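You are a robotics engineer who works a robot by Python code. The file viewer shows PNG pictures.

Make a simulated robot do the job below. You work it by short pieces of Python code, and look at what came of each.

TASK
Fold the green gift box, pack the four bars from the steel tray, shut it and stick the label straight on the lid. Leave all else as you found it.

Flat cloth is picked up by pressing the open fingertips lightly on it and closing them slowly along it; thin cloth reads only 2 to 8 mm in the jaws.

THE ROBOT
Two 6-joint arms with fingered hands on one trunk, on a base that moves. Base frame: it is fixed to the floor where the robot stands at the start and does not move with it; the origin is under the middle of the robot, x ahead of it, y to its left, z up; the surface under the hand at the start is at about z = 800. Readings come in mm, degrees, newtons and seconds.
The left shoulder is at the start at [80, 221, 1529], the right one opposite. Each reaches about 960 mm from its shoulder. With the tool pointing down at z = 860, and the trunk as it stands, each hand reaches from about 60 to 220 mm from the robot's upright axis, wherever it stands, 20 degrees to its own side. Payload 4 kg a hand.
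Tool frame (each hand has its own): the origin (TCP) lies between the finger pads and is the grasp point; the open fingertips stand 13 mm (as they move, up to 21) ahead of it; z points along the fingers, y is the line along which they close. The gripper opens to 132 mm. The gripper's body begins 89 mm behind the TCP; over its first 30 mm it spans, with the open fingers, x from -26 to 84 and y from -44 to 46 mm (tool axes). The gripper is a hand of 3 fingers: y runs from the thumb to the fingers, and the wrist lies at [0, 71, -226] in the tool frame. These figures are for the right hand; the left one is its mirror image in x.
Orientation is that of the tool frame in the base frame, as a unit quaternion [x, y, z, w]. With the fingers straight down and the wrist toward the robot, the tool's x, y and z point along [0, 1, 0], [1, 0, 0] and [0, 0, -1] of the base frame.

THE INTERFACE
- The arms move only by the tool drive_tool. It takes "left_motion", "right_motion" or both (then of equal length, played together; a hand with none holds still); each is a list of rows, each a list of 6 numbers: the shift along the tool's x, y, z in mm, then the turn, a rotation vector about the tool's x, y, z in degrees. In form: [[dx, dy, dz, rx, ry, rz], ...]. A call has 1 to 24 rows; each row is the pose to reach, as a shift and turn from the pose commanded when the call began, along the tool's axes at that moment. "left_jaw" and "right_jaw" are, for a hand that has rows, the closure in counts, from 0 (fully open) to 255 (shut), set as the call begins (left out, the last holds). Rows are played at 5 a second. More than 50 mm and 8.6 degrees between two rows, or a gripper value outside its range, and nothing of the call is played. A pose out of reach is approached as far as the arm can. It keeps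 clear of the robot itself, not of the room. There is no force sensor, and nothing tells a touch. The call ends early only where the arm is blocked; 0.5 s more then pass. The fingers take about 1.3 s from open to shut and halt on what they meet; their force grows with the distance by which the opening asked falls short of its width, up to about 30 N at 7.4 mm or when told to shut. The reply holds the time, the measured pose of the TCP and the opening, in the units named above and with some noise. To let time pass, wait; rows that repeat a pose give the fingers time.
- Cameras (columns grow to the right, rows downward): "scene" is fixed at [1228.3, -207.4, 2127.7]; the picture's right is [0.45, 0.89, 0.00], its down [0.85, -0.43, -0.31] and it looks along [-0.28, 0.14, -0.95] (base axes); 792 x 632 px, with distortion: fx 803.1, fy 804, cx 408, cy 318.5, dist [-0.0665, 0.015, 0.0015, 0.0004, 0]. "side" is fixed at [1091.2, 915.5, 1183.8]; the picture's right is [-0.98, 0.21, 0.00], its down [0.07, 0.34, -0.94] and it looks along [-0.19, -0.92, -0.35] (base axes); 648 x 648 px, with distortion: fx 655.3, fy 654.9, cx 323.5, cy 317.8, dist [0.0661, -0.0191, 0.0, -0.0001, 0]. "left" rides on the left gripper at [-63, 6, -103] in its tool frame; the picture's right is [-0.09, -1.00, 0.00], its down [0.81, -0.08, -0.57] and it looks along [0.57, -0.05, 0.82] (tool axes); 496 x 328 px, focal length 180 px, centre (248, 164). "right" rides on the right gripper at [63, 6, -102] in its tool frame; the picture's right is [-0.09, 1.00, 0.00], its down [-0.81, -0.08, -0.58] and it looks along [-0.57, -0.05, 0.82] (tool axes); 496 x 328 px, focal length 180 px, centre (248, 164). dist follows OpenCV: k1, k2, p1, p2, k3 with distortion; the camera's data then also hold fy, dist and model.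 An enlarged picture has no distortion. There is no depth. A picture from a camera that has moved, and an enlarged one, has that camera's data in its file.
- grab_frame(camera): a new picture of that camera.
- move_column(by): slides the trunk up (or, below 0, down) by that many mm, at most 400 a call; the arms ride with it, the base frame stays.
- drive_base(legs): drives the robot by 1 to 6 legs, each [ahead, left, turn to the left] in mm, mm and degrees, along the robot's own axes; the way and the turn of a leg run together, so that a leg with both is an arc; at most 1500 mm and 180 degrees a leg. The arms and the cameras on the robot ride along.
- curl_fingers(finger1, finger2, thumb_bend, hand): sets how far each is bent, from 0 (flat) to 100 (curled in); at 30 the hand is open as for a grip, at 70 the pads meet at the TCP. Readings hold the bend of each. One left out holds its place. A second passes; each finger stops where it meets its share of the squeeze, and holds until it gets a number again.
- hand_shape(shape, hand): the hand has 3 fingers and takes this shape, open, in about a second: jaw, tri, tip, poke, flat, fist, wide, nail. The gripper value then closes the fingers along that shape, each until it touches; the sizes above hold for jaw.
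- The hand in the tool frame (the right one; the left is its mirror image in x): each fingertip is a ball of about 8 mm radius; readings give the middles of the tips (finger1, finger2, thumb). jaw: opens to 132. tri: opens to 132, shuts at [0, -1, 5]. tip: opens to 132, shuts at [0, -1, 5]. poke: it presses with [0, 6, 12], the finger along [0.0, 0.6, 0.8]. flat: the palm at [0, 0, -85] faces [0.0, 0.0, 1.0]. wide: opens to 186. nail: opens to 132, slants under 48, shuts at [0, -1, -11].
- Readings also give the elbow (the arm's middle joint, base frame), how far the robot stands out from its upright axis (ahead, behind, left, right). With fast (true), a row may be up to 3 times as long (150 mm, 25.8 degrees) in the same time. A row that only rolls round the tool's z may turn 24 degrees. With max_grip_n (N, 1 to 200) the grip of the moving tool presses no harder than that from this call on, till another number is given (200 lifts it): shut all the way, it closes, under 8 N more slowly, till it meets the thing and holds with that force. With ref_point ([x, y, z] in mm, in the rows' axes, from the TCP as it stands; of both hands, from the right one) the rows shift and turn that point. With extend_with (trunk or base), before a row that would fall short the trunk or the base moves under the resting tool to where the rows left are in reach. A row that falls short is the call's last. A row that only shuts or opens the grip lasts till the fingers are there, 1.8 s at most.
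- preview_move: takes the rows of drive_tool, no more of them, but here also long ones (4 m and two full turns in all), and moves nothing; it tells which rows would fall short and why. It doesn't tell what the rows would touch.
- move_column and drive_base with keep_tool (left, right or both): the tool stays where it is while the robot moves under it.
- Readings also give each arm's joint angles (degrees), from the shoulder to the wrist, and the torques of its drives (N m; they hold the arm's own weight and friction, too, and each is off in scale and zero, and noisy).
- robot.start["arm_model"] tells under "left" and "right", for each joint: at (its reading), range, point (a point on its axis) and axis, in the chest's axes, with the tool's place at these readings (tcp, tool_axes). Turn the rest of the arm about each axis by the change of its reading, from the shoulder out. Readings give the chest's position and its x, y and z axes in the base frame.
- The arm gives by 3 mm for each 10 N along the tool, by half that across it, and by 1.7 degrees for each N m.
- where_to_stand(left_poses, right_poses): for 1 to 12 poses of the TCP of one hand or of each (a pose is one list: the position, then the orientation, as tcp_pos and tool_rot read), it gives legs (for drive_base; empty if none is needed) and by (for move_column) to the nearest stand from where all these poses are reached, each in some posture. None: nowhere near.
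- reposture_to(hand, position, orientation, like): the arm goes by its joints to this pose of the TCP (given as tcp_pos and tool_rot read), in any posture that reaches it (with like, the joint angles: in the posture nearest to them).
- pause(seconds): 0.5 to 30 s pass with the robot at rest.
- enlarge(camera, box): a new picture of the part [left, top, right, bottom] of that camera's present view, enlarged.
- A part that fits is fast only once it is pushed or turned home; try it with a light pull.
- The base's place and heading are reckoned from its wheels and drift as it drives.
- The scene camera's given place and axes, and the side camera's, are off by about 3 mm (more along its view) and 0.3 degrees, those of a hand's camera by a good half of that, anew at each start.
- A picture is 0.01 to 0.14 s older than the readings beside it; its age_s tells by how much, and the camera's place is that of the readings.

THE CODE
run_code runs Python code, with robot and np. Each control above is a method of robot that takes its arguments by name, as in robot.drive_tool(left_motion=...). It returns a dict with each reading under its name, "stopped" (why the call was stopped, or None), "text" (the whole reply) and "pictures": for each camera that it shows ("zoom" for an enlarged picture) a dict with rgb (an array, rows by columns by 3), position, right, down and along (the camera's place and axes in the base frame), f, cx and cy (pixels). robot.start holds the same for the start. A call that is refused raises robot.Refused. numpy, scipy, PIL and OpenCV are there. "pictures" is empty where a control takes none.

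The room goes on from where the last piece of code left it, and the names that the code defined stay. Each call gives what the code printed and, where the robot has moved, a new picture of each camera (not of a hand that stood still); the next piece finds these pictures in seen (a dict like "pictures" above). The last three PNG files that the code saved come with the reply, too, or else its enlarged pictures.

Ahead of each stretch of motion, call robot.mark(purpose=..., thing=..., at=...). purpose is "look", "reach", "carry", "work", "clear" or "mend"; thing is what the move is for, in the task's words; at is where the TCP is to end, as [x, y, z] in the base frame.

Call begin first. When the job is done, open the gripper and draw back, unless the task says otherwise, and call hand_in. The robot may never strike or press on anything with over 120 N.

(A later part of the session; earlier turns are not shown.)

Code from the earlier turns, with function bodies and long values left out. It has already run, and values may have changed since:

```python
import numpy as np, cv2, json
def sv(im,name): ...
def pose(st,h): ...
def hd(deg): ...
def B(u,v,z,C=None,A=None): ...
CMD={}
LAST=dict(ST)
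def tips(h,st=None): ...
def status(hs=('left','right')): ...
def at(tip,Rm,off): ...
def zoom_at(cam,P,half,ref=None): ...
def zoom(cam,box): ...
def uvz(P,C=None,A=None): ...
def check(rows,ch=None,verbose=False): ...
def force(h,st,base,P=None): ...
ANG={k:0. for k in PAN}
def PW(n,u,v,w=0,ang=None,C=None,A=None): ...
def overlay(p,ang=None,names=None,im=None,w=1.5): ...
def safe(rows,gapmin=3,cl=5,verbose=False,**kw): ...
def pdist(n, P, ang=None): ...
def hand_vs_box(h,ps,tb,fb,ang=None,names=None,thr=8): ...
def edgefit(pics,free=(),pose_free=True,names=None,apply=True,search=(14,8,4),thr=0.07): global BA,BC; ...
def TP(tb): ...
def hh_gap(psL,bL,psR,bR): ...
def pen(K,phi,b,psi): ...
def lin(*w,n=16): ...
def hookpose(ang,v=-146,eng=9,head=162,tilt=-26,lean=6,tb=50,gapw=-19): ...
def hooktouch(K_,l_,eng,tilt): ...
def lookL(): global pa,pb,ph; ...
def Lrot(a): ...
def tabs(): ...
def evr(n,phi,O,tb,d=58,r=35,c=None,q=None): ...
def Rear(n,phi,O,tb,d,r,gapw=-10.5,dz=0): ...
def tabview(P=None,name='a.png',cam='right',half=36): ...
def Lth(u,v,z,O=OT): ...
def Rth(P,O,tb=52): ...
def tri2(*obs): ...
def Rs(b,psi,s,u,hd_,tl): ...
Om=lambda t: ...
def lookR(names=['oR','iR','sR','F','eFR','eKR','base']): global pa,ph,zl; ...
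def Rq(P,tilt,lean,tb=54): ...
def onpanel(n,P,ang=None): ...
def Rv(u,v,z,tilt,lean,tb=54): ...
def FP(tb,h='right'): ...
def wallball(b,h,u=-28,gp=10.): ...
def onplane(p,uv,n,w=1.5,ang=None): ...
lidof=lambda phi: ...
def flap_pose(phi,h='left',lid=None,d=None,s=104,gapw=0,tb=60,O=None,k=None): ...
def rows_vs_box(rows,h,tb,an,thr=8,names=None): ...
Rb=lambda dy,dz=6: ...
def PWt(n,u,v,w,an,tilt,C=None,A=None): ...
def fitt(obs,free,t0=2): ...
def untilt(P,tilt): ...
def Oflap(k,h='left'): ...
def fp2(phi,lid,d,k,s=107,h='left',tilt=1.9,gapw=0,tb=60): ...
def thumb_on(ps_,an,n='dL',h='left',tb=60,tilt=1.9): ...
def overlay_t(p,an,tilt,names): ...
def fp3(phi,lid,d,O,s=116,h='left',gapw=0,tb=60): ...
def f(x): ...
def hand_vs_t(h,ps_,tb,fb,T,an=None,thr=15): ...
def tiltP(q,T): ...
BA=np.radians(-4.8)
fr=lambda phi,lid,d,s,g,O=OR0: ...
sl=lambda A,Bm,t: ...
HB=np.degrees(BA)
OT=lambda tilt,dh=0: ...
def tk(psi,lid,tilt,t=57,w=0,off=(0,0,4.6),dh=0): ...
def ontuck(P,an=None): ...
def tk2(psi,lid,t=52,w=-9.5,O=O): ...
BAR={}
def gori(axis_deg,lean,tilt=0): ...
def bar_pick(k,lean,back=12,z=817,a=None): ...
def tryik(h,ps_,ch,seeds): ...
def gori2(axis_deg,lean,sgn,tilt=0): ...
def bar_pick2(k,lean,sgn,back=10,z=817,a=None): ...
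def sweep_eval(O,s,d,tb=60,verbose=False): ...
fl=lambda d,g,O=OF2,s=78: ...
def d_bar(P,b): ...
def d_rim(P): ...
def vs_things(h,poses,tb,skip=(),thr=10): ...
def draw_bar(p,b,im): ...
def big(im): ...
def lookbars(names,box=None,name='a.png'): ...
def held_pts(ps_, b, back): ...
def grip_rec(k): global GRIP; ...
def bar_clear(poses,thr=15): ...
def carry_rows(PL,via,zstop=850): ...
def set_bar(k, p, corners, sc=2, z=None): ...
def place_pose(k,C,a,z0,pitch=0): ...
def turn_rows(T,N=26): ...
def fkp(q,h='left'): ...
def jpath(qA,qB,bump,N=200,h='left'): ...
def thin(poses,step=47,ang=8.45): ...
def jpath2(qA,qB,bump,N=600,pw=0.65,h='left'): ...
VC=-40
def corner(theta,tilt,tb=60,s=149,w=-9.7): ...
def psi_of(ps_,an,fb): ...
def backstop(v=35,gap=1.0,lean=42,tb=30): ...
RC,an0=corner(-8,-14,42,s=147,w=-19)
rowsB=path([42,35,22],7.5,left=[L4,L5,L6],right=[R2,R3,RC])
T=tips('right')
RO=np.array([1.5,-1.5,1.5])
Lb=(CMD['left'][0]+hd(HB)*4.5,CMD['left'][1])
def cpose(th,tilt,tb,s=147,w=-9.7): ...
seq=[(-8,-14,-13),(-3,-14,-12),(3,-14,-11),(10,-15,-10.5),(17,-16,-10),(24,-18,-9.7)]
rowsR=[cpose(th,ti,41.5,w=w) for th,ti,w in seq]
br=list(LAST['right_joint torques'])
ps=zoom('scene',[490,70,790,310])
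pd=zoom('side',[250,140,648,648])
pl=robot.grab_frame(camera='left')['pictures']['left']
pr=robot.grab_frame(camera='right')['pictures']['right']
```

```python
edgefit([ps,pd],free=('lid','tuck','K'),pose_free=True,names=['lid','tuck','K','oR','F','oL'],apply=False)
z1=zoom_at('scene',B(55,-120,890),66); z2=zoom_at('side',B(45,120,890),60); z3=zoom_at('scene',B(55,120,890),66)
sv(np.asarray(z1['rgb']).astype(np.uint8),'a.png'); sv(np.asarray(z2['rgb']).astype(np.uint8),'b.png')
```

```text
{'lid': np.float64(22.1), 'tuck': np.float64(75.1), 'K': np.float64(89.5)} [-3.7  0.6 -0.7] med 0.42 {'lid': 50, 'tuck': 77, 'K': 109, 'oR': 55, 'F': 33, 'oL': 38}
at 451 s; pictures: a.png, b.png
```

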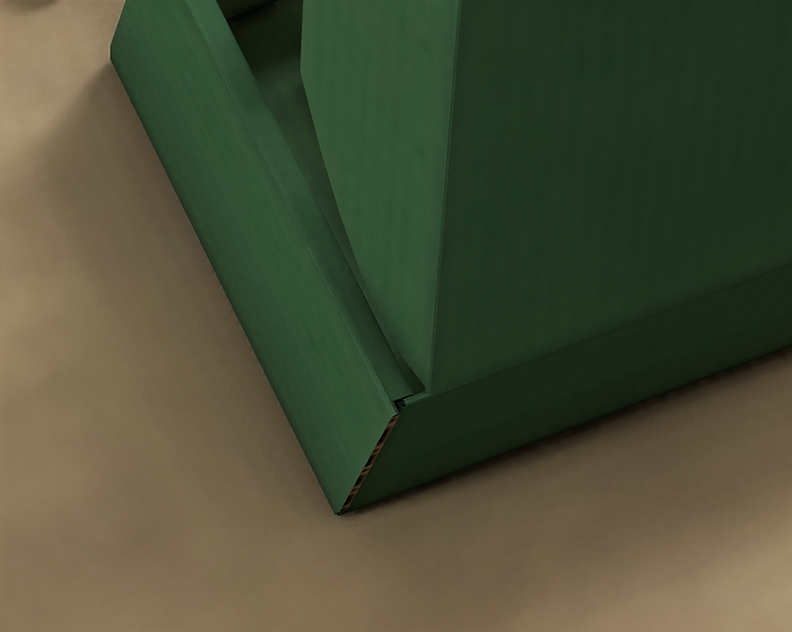

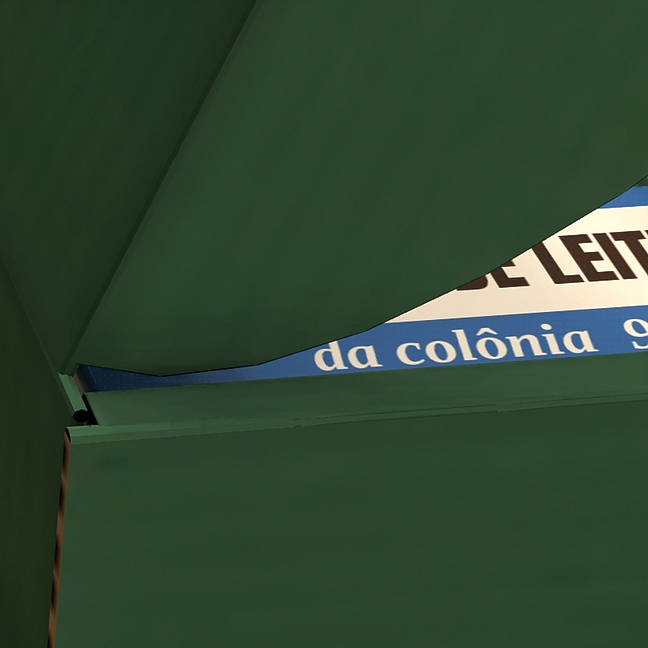

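```python
edgefit([ps,pd],free=('lid','tuck','K'),pose_free=True,names=['lid','tuck','K','oR','F','oL'],apply=True); HB=np.degrees(BA)
print('thumb on lid',onpanel('lid',tips('right')[2])[:,[0,2]]-[160,0])
RO=np.array([2.5,-2.5,-1.0])
seq=[(27,-19),(32,-21),(37,-23),(42,-25),(45,-27)]
rowsR=[cpose(th,ti,42,s=147,w=-10.5) for th,ti in seq]
print([hh_gap(pose(LAST,'left'),(30,30),p,(42,42)) for p in rowsR])
robot.mark(purpose='work',thing='gift box lid',at=rowsR[-1][0].round().tolist())
r=safe({'right':rowsR})
status(); print(force('right',LAST,br)[0])
ANG['lid']=45
ps=zoom('scene',[490,70,790,310]); pd=zoom('side',[250,140,648,648])
edgefit([ps,pd],free=('lid','tuck','K'),pose_free=True,names=['lid','tuck','K','oR','oL'],apply=False)
sv(overlay(ps),'a.png'); sv(overlay(pd,names=['lid','tuck','dL','F','oL']),'b.png')
pl=robot.grab_frame(camera='left')['pictures']['left']; pr=robot.grab_frame(camera='right')['pictures']['right']
sv(np.vstack([big(pl['rgb']),big(pr['rgb'])]),'c.png')
```

```text
{'lid': np.float64(22.1), 'tuck': np.float64(75.1), 'K': np.float64(89.5)} [-3.7  0.6 -0.7] med 0.42 {'lid': 50, 'tuck': 77, 'K': 109, 'oR': 55, 'F': 33, 'oL': 38}
box [828.3 444.1] -5.51994691494132
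thumb on lid [[148.3  -9.5]]
[48, 42, 39, 28, 19]
rows 5 {'err': 0, 'gap': 33, 'dq': 3, 'stand': 177, 'disp': 91, 'table': 113, 'basket': 202}
l tcp [730.2 487.5 871.1] off [-4.3  1.   4.8] [-0.1 -0.1 -0.2] w 130.9 q [ -2  13 101  42 -76  78] {'stand': 365, 'disp': 197, 'table': 59, 'basket': 42}
   tips [[744.7, 561.2, 875.1], [727.1, 561.8, 859.0], [730.6, 412.1, 868.9]] bend [30.0, 30.0, 30.0] tq [0.03, 7.55, -4.33, 5.46, 0.68, 1.1, -0.31]
r tcp [758.3 410.1 969.4] off [-2.3  1.9  0.3] [0.2 0.1 0.7] w 93.9 q [ -32   32   89  -38  -65 -145] {'stand': 184, 'disp': 92, 'table': 113, 'basket': 201}
   tips [[712.4, 402.0, 940.5], [712.5, 426.0, 940.2], [809.2, 405.6, 990.4]] bend [42.0, 42.0, 42.0] tq [0.07, 23.96, 1.74, 4.26, -0.59, 0.16, 0.04]
chest [53.9, 356.8, 1295.0] t 452.4 gap 30
[-1.  -1.5 -3.4]
{'lid': np.float64(45.4), 'tuck': np.float64(75.6), 'K': np.float64(89.2)} [ 0.   0.1 -0.1] med 0.39 {'lid': 50, 'tuck': 34, 'K': 109, 'oR': 56, 'oL': 39}
at 452 s; pictures: scene, right, side, a.png, b.png, c.png
```

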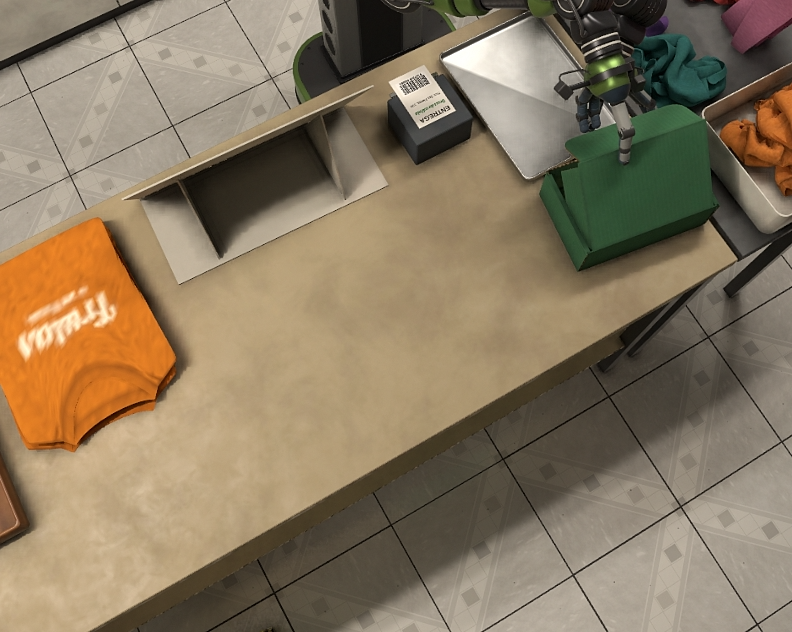

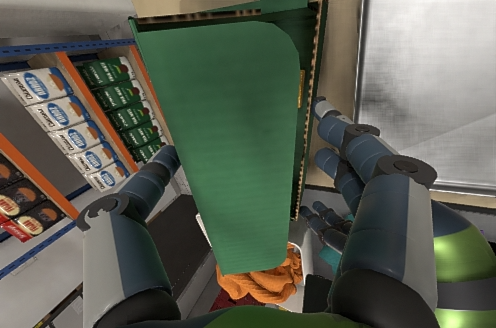

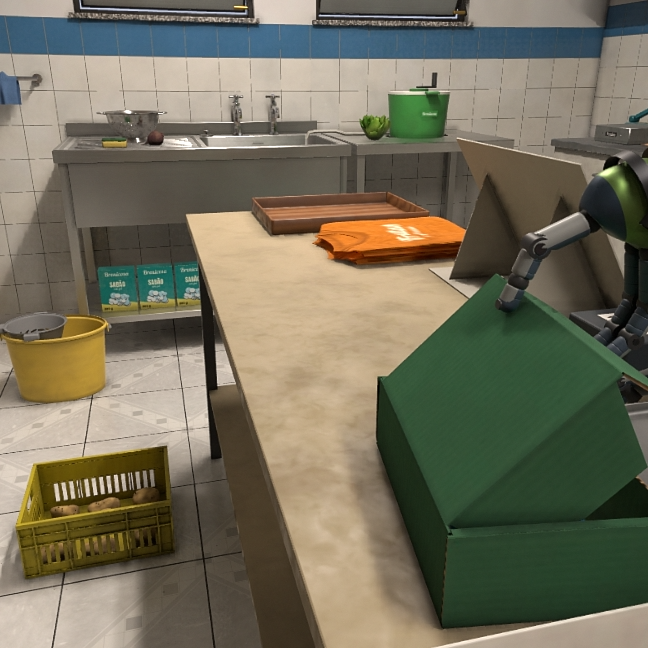

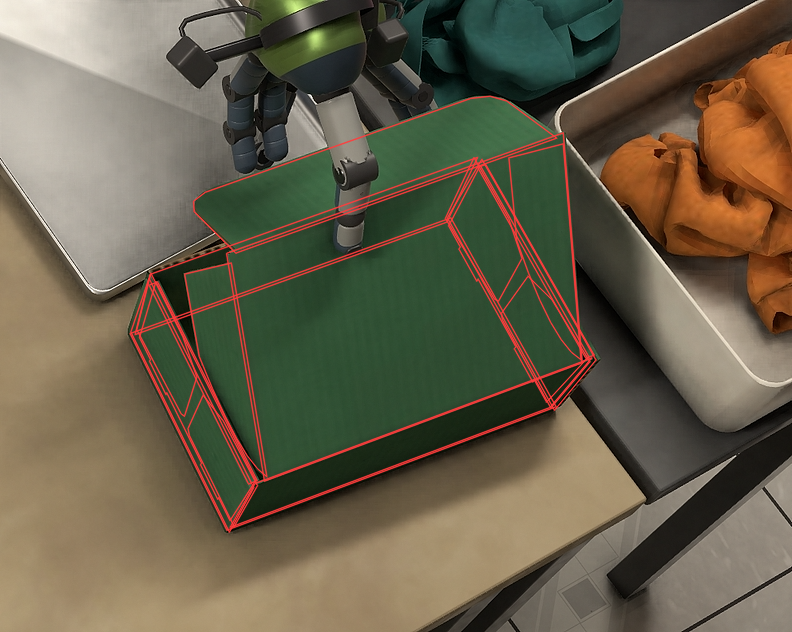

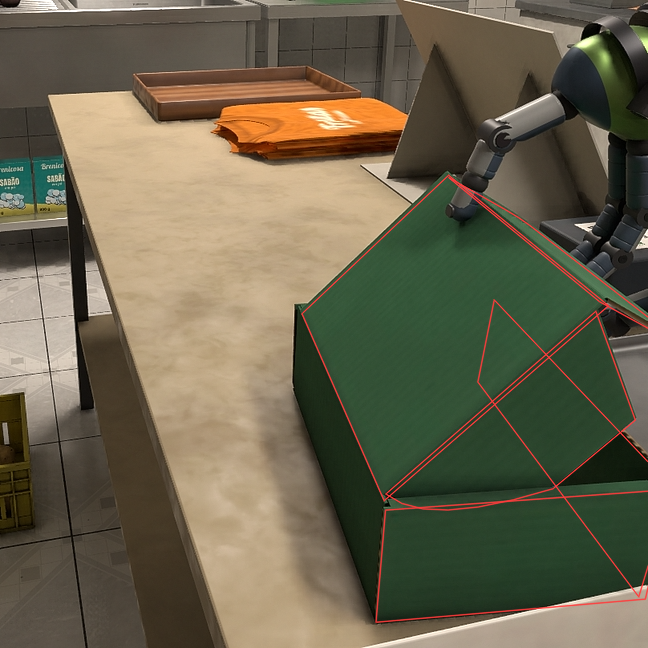

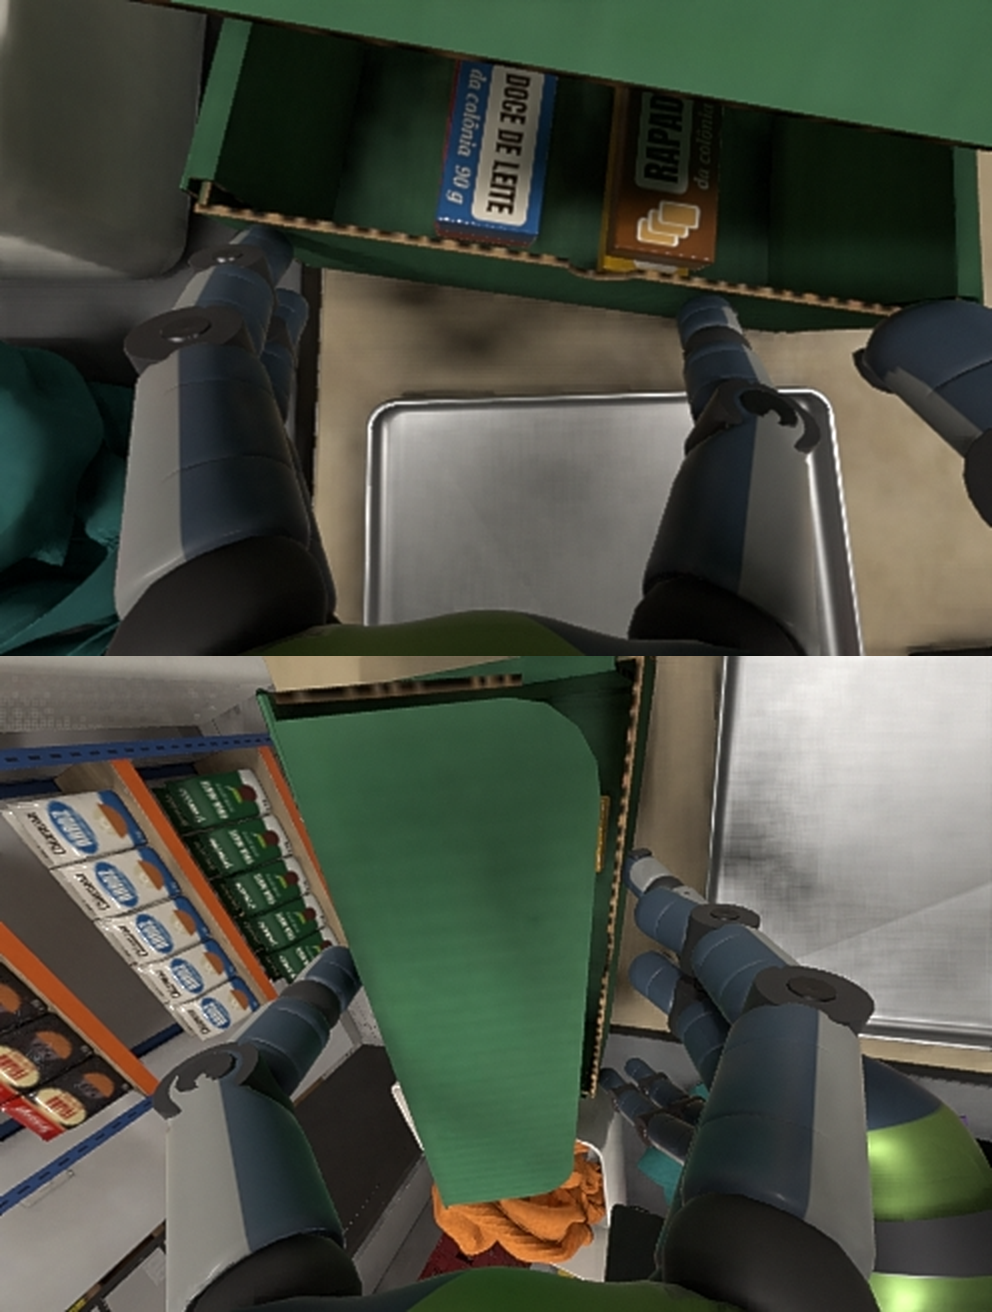

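```python
from scipy.optimize import brentq
ANG.update(lid=45.4,tuck=75.6,K=89.3)
def th_of(ps_,tb,w=-9.7):
    P=ps_[0]+ps_[1]@TP(tb)
    f=lambda l: onpanel('lid',P,{**ANG,'lid':l})[0,2]-w
    l=brentq(f,0,110); an={**ANG,'lid':l}; return l-90+ANG['K'],onpanel('lid',P,an)[0,0]-160,an
print(th_of(pose(LAST,'right'),42)[:2], ontuck(tips('right')))
for th,tilt,s in ((57,-25,149),(60,-25,149),(60,-20,149),(62,-25,149),(58,-18,149)):
    pe,an=corner(th,tilt,62,s=s); print('end',th,tilt)
    for b in (42,46,48,50,52,54,58,62):
        t_,s_,an=th_of(pe,b); F=pe[0]+pe[1]@FP(b); tip=uvz(PW('tuck',392,VC,0,an))
        print('   b',b,'th %.1f s %.0f'%(t_,s_),'finger t,w',ontuck(F,an)[0,[0,2]],'tip',tip[[0,2]].round(),hand_vs_box('right',pe,b,b,an,thr=3))
```

```text
(44.90006243959266, np.float64(146.4150656345683)) [[ 96.5 -53.1   5.2]
 [ 98.6 -29.2   4.4]
 [-11.6 -40.2  10.6]]
end 57 -25
   b 42 th 44.9 s 136 finger t,w [93.5 11.1] tip [-93. 957.] {'thumb/lid': 0}
   b 46 th 47.5 s 138 finger t,w [80.1  6.2] tip [-96. 949.] {'thumb/lid': 0, 'fing/tuck': 1}
   b 48 th 48.8 s 139 finger t,w [73.4  4.1] tip [-98. 945.] {'thumb/lid': 0, 'fing/tuck': -6}
   b 50 th 50.0 s 140 finger t,w [66.8  2.3] tip [-99. 941.] {'thumb/lid': 0, 'fing/tuck': -8}
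   b 52 th 51.3 s 142 finger t,w [60.4  0.8] tip [-100.  937.] {'thumb/lid': 0, 'fing/tuck': -8}
   b 54 th 52.5 s 143 finger t,w [54.1 -0.6] tip [-102.  933.] {'thumb/lid': 0, 'fing/tuck': -8}
   b 58 th 54.8 s 146 finger t,w [41.7 -2.5] tip [-104.  926.] {'thumb/lid': 0, 'fing/tuck': -8}
   b 62 th 57.0 s 149 finger t,w [29.5 -3.6] tip [-105.  918.] {'thumb/lid': 0, 'fing/tuck': -6}
end 60 -25
   b 42 th 48.2 s 134 finger t,w [92.3  6.5] tip [-97. 947.] {'thumb/lid': 0}
   b 46 th 50.8 s 137 finger t,w [78.9  2.1] tip [-100.  938.] {'thumb/lid': 0, 'fing/tuck': -2}
   b 48 th 52.0 s 138 finger t,w [72.2  0.3] tip [-101.  934.] {'thumb/lid': 0, 'fing/tuck': -8}
   b 50 th 53.2 s 139 finger t,w [65.6 -1.2] tip [-102.  931.] {'thumb/lid': 0, 'fing/tuck': -8}
   b 52 th 54.4 s 141 finger t,w [59.3 -2.6] tip [-103.  927.] {'thumb/lid': 0, 'fing/tuck': -7}
   b 54 th 55.6 s 142 finger t,w [53.  -3.6] tip [-104.  923.] {'thumb/lid': 0, 'fing/tuck': -6}
   b 58 th 57.9 s 146 finger t,w [40.8 -5.1] tip [-106.  916.] {'thumb/lid': 0, 'fing/tuck': -5}
   b 62 th 60.0 s 149 finger t,w [28.8 -5.7] tip [-107.  909.] {'thumb/lid': 0, 'fing/tuck': -4}
end 60 -20
   b 42 th 48.8 s 131 finger t,w [89.5 -1.3] tip [-98. 945.] {'thumb/lid': 0}
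   b 46 th 51.3 s 134 finger t,w [76.2 -4.8] tip [-100.  937.] {'thumb/lid': 0, 'fing/tuck': -3}
   b 48 th 52.5 s 136 finger t,w [69.6 -6.1] tip [-102.  933.] {'thumb/lid': 0, 'fing/tuck': -4}
   b 50 th 53.6 s 138 finger t,w [63.1 -7.2] tip [-103.  929.] {'thumb/lid': 0, 'fing/tuck': -3}
   b 52 th 54.8 s 140 finger t,w [56.9 -8. ] tip [-104.  926.] {'thumb/lid': 0, 'fing/tuck': -2}
   b 54 th 55.9 s 141 finger t,w [50.8 -8.7] tip [-104.  922.] {'thumb/lid': 0, 'fing/tuck': -1}
   b 58 th 58.0 s 145 finger t,w [38.9 -9.4] tip [-106.  915.] {'thumb/lid': 0, 'fing/tuck': -1}
   b 62 th 60.0 s 149 finger t,w [27.4 -9.2] tip [-107.  909.] {'thumb/lid': 0, 'fing/tuck': -1}
end 62 -25
   b 42 th 50.4 s 133 finger t,w [91.3  3.4] tip [-100.  940.] {'thumb/lid': 0}
   b 46 th 53.0 s 136 finger t,w [77.9 -0.7] tip [-102.  931.] {'thumb/lid': 0, 'fing/tuck': -3}
   b 48 th 54.2 s 137 finger t,w [71.3 -2.3] tip [-103.  928.] {'thumb/lid': 0, 'fing/tuck': -8}
   b 50 th 55.4 s 139 finger t,w [64.7 -3.6] tip [-104.  924.] {'thumb/lid': 0, 'fing/tuck': -6}
   b 52 th 56.6 s 140 finger t,w [58.4 -4.8] tip [-105.  920.] {'thumb/lid': 0, 'fing/tuck': -5}
   b 54 th 57.7 s 142 finger t,w [52.2 -5.7] tip [-106.  916.] {'thumb/lid': 0, 'fing/tuck': -4}
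   b 58 th 59.9 s 145 finger t,w [40.1 -6.8] tip [-107.  909.] {'thumb/lid': 0, 'fing/tuck': -3}
   b 62 th 62.0 s 149 finger t,w [28.3 -7.1] tip [-108.  902.] {'thumb/lid': 0, 'fing/tuck': -3}
end 58 -18
   b 42 th 46.8 s 131 finger t,w [89.5 -1.3] tip [-95. 951.] {'thumb/lid': 0}
   b 46 th 49.3 s 134 finger t,w [76.2 -4.8] tip [-98. 943.] {'thumb/lid': 0, 'fing/tuck': -3}
   b 48 th 50.5 s 136 finger t,w [69.6 -6.1] tip [-100.  939.] {'thumb/lid': 0, 'fing/tuck': -4}
   b 50 th 51.6 s 138 finger t,w [63.1 -7.2] tip [-101.  936.] {'thumb/lid': 0, 'fing/tuck': -3}
   b 52 th 52.8 s 140 finger t,w [56.9 -8. ] tip [-102.  932.] {'thumb/lid': 0, 'fing/tuck': -2}
   b 54 th 53.9 s 141 finger t,w [50.8 -8.7] tip [-103.  929.] {'thumb/lid': 0, 'fing/tuck': -1}
   b 58 th 56.0 s 145 finger t,w [38.9 -9.4] tip [-105.  922.] {'thumb/lid': 0, 'fing/tuck': -1}
   b 62 th 58.0 s 149 finger t,w [27.4 -9.2] tip [-106.  915.] {'thumb/lid': 0, 'fing/tuck': -1}
at 452 s; pictures: none, as the robot has not moved
```

```python
OLb=CMD['left'][1]; LOf=np.array([4.3,-0.8,-4.0])
def lth(u,v,z): return at(B(u,v,z)+LOf,OLb,TP(30))
def act(h,p): return (p[0]-(LOf if h=='left' else RO),p[1])
def psi_L(pl_,an):
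    P=act('left',pl_); c_=P[0]+P[1]@TP(30)
    for psi in np.arange(150,74,-.5):
        if pdist('tuck',c_,{**an,'tuck':psi})[0][0]<8.5: return psi+.5
    return 75.5
print(uvz(tips('left')[2]))
plan=[((-110,-28,874),46,-27),((-124,-8,890),48,-26),((-130,8,912),51,-25),((-124,12,932),54,-24),((-110,12,934),57,-23),((-100,12,927),58,-23),((-91,12,919),59,-22),((-84,12,912),60.5,-22),((-79,12,906),62,-21),
      ((-80,12,902),65,-20),((-83,12,900),68,-20),((-88,12,900),71,-19)]
RL=[];RR=[]
for (u,v,z),th,ti in plan:
    pl_=lth(u,v,z); pr_=cpose(th,ti,42,s=146,w=-9.7); an={**ANG,'lid':th+90-ANG['K']}
    an['tuck']=psi_L(pl_,an) if z>=900 and u>-115 else 75.5
    RL.append(pl_); RR.append(pr_)
    print(th,'psi',an['tuck'],'tip',uvz(PW('tuck',392,0,0,an))[[0,2]].round(),'t',ontuck(act('left',pl_)[0]+OLb@TP(30),an)[0,0],'hh',hh_gap(act('left',pl_),(30,30),act('right',pr_),(42,42)),hand_vs_box('left',act('left',pl_),30,30,an,thr=10),hand_vs_box('right',act('right',pr_),42,42,an,thr=8))
W=check({'left':RL,'right':RR})
```

```text
[-94.2 -41.2 868.9]
46 psi 75.5 tip [-95. 954.] t 126.7 hh 22 {} {'thumb/lid': 0, 'thumb/tuck': 6}
48 psi 75.5 tip [-97. 947.] t 126.2 hh 27 {} {'thumb/lid': 0, 'thumb/tuck': 6}
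51 psi 75.5 tip [-100.  938.] t 111.3 hh 24 {} {'thumb/lid': 0, 'thumb/tuck': 7}
54 psi 75.5 tip [-103.  928.] t 85.8 hh 23 {} {'thumb/lid': 0, 'thumb/tuck': 8}
57 psi 75.5 tip [-105.  918.] t 65.0 hh 31 {'thumb/tuck': 5} {'thumb/lid': 0, 'thumb/tuck': 8}
58 psi 81.0 tip [-101.  910.] t 58.9 hh 34 {'thumb/tuck': 0} {'thumb/lid': 0, 'thumb/tuck': 7}
59 psi 92.0 tip [-90. 899.] t 55.3 hh 37 {'thumb/tuck': 0} {'thumb/lid': 0, 'thumb/tuck': 7}
60.5 psi 100.5 tip [-81. 891.] t 52.9 hh 41 {'thumb/tuck': 0} {'thumb/lid': 0, 'thumb/tuck': 7}
62 psi 107.5 tip [-72. 884.] t 51.9 hh 40 {'thumb/tuck': 0} {'thumb/lid': 0, 'thumb/tuck': 7}
65 psi 106.5 tip [-74. 876.] t 47.6 hh 39 {'thumb/tuck': 0} {'thumb/lid': 0, 'thumb/tuck': 7}
68 psi 103.0 tip [-78. 869.] t 42.0 hh 37 {'thumb/tuck': 0} {'thumb/lid': 0, 'thumb/tuck': 7}
71 psi 94.5 tip [-87. 862.] t 35.7 hh 37 {'thumb/tuck': 0} {'thumb/lid': 0, 'thumb/tuck': 7}
rows 12 {'err': 0, 'gap': 41, 'dq': 4, 'stand': 184, 'disp': 92, 'table': 63, 'basket': 33}
at 452 s; pictures: none, as the robot has not moved
```

```python
RL1=RL[:7]+[lth(-81,12,910)]; RR1=RR[:8]
robot.mark(purpose='work',thing='gift box tuck flap',at=RL1[-1][0].round().tolist())
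r=safe({'left':RL1,'right':RR1})
status(); print(uvz(tips('left')[2]), th_of(pose(LAST,'right'),42)[:2])
ANG.update(lid=61,tuck=103)
ps=zoom('scene',[490,70,790,310]); pd=zoom('side',[250,140,648,648])
edgefit([ps,pd],free=('lid',),pose_free=True,names=['lid','K','oR','oL'],apply=False)
pl=robot.grab_frame(camera='left')['pictures']['left']; pr=robot.grab_frame(camera='right')['pictures']['right']
sv(overlay(ps),'a.png'); sv(np.vstack([big(overlay(pl,names=['tuck','F'])),big(overlay(pr,names=['tuck','F']))]),'b.png')
sv(np.vstack([big(pl['rgb']),big(pr['rgb'])]),'c.png')
```

```text
rows 8 {'err': 0, 'gap': 42, 'dq': 4, 'stand': 184, 'disp': 92, 'table': 63, 'basket': 33}
l tcp [749.7 539.8 911.3] off [-3.1  1.7  2.3] [-0.1 -0.1 -0.5] w 131.0 q [  5  18 100  45 -84  76] {'stand': 416, 'disp': 265, 'table': 78, 'basket': 33}
   tips [[764.5, 613.5, 915.3], [746.9, 614.1, 899.1], [748.9, 463.4, 909.0]] bend [30.0, 30.0, 30.0] tq [-0.04, 9.24, -3.17, 5.03, 0.44, 1.45, -0.35]
r tcp [732.4 412.2 942.6] off [-1.2  1.4 -0. ] [0.2 0.1 0.5] w 93.5 q [ -33   30   91  -36  -69 -145] {'stand': 187, 'disp': 93, 'table': 106, 'basket': 187}
   tips [[684.2, 404.4, 917.7], [684.3, 428.4, 917.6], [785.2, 407.5, 960.3]] bend [42.0, 42.0, 42.0] tq [-0.02, 23.64, 1.75, 3.97, -0.27, 0.44, 0.03]
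chest [53.8, 356.7, 1295.0] t 454.5 gap 45
[-80.8  11.5 909. ] (60.6120674392227, np.float64(144.12549406894004))
{'lid': np.float64(60.5)} [-0.4  0.1 -0.1] med 0.47 {'lid': 98, 'K': 109, 'oR': 57, 'oL': 41}
at 454 s; pictures: scene, right, left, side, a.png, b.png, c.png
```

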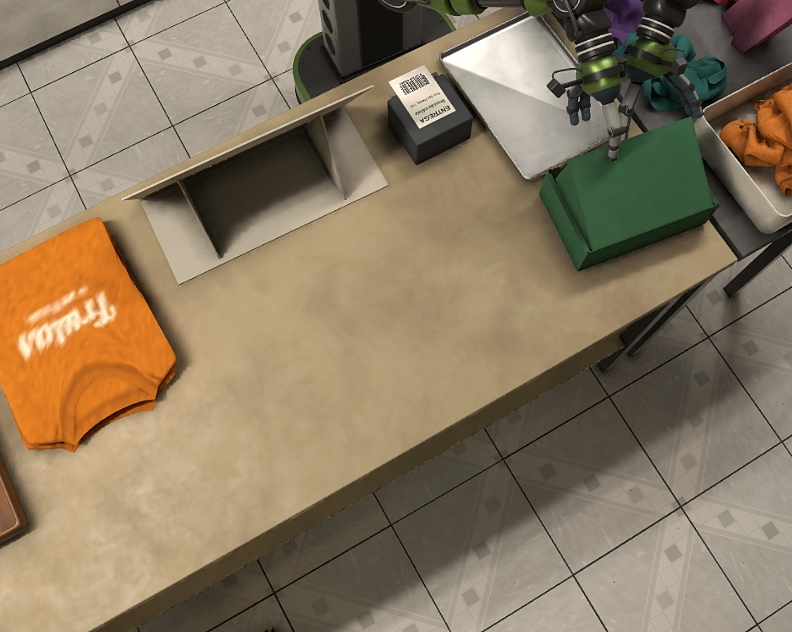

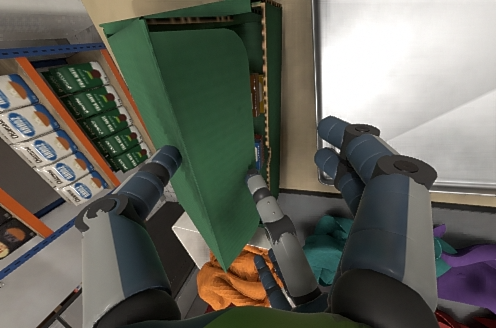

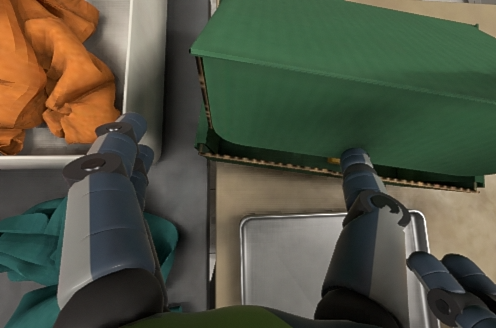

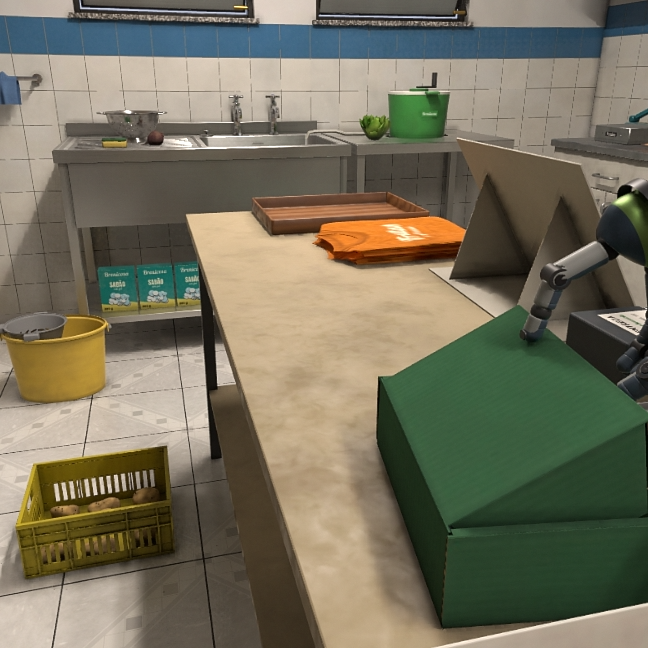

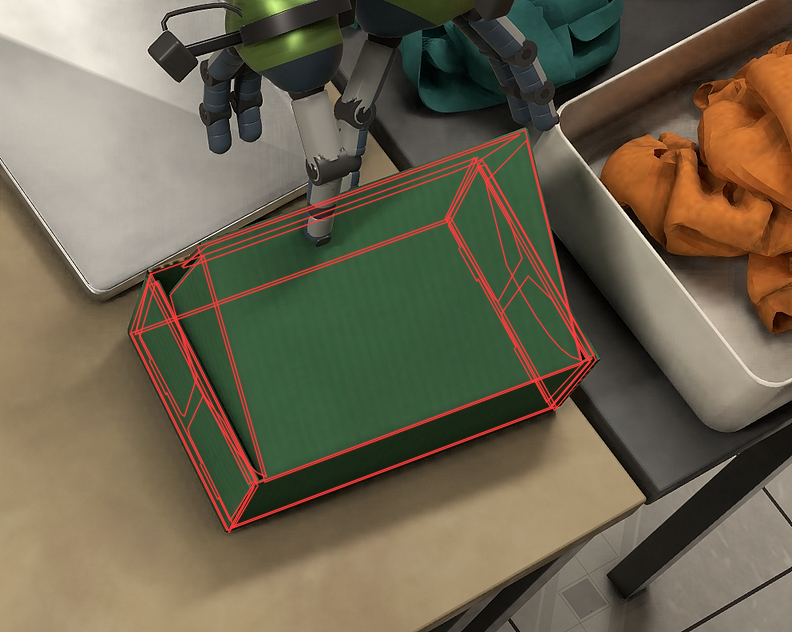

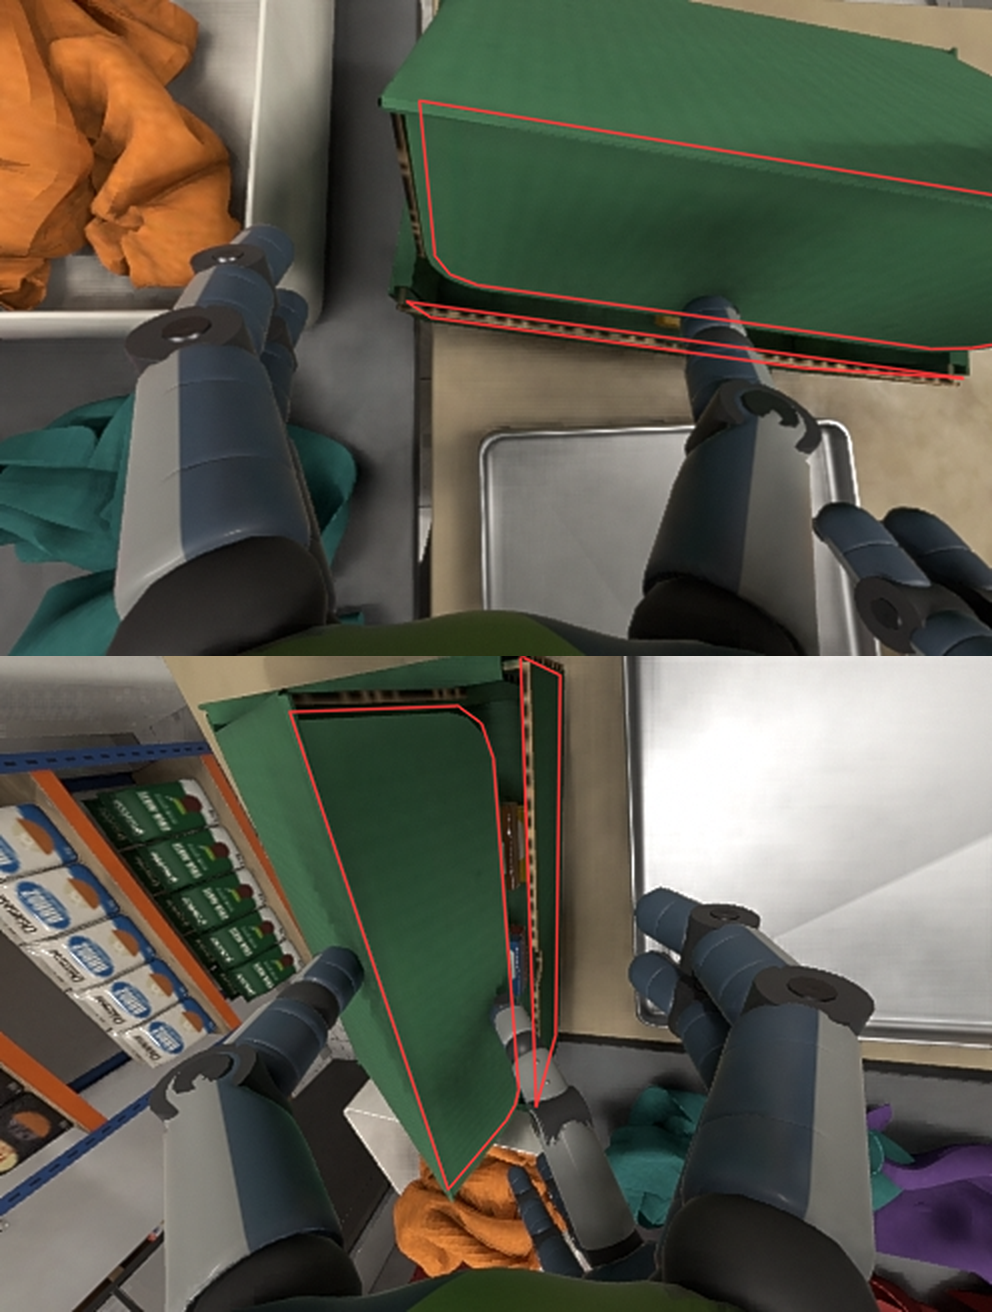

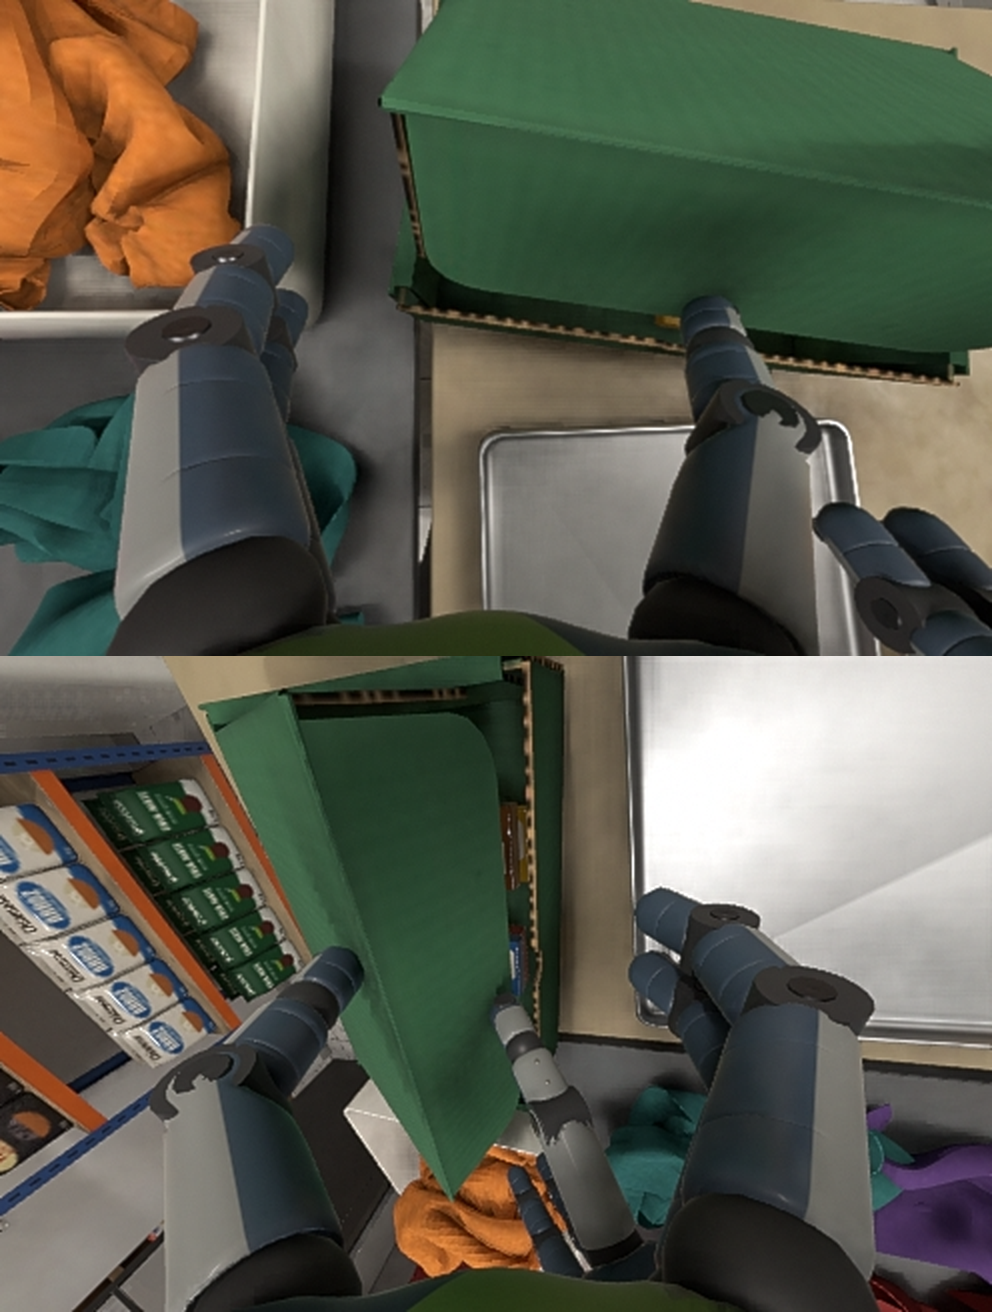

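```python
plan=[((-80,12,906),63,-21),((-80,12,902),65.5,-20),((-82,12,900),68,-20),((-87,12,900),71,-19),((-98,12,903),75,-18),((-112,14,908),79,-17),((-124,16,912),83,-16),((-132,18,915),86.5,-15)]
RL=[lth(*p) for p,_,_ in plan]; RR=[cpose(th,ti,42,s=145,w=-9.7) for _,th,ti in plan]
for pl_,pr_,(_,th,_2) in zip(RL,RR,plan):
    an={**ANG,'lid':th+90-ANG['K'],'tuck':90}
    print(th,hh_gap(act('left',pl_),(30,30),act('right',pr_),(42,42)),hand_vs_box('right',act('right',pr_),42,42,an,thr=8),vs_things('right',[act('right',pr_)],42,thr=25,skip=list(BAR)),end=' | ')
robot.mark(purpose='work',thing='gift box lid',at=RR[-1][0].round().tolist())
br=list(LAST['right_joint torques'])
r=safe({'left':RL,'right':RR})
status(); print(uvz(tips('right')[2]), th_of(pose(LAST,'right'),42)[:2], force('right',LAST,br)[0])
ANG.update(lid=87,tuck=90)
ps=zoom('scene',[490,70,790,310]); pd=zoom('side',[250,140,648,648])
edgefit([ps,pd],free=(),pose_free=True,names=['K','oR','oL'],apply=False)
pl=robot.grab_frame(camera='left')['pictures']['left']; pr=robot.grab_frame(camera='right')['pictures']['right']
sv(np.asarray(ps['rgb']).astype(np.uint8),'a.png'); sv(np.vstack([big(overlay(pl,names=['lid','F'])),big(overlay(pr,names=['lid','F']))]),'b.png')
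sv(np.vstack([big(pl['rgb']),big(pr['rgb'])]),'c.png')
```

```text
63 40 {'thumb/lid': 0} {} | 65.5 39 {'thumb/lid': 0} {} | 68 37 {'thumb/lid': 0} {} | 71 37 {'thumb/lid': 0} {} | 75 35 {'thumb/lid': 0} {} | 79 38 {'thumb/lid': 0} {} | 83 36 {'thumb/lid': 0} {} | 86.5 35 {'thumb/lid': 0} {} | rows 8 {'err': 0, 'gap': 30, 'dq': 3, 'stand': 185, 'disp': 92, 'table': 78, 'basket': 33}
l tcp [699.3 549.3 916.6] off [-3.3  0.3  2.6] [-0.1 -0.2 -0.1] w 132.0 q [  6  11 111  45 -87  78] {'stand': 415, 'disp': 263, 'table': 88, 'basket': 47}
   tips [[713.6, 623.1, 920.6], [696.1, 623.6, 904.4], [699.9, 475.1, 914.4]] bend [30.0, 30.0, 25.0] tq [0.42, 6.04, -3.44, 5.16, 0.62, 0.78, -0.34]
r tcp [709.2 414.6 888.1] off [-1.   1.5  0.6] [ 0.  -0.1  0.1] w 93.4 q [ -33   28   87  -33  -70 -143] {'stand': 186, 'disp': 93, 'table': 79, 'basket': 164}
   tips [[658.4, 407.4, 869.0], [658.6, 431.3, 869.0], [763.6, 410.0, 898.2]] bend [42.0, 42.0, 42.0] tq [0.26, 23.75, 1.8, 3.71, -0.14, 0.21, 0.07]
chest [53.6, 356.7, 1295.0] t 456.6 gap 27
[-61.1 -40.2 898.2] (86.55847124385878, np.float64(143.407603616955)) [-0.8  0.  -0.4]
{} [-0.2  0.2 -0.2] med 0.5 {'K': 109, 'oR': 70, 'oL': 58}
at 457 s; pictures: scene, right, left, side, a.png, b.png, c.png
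```

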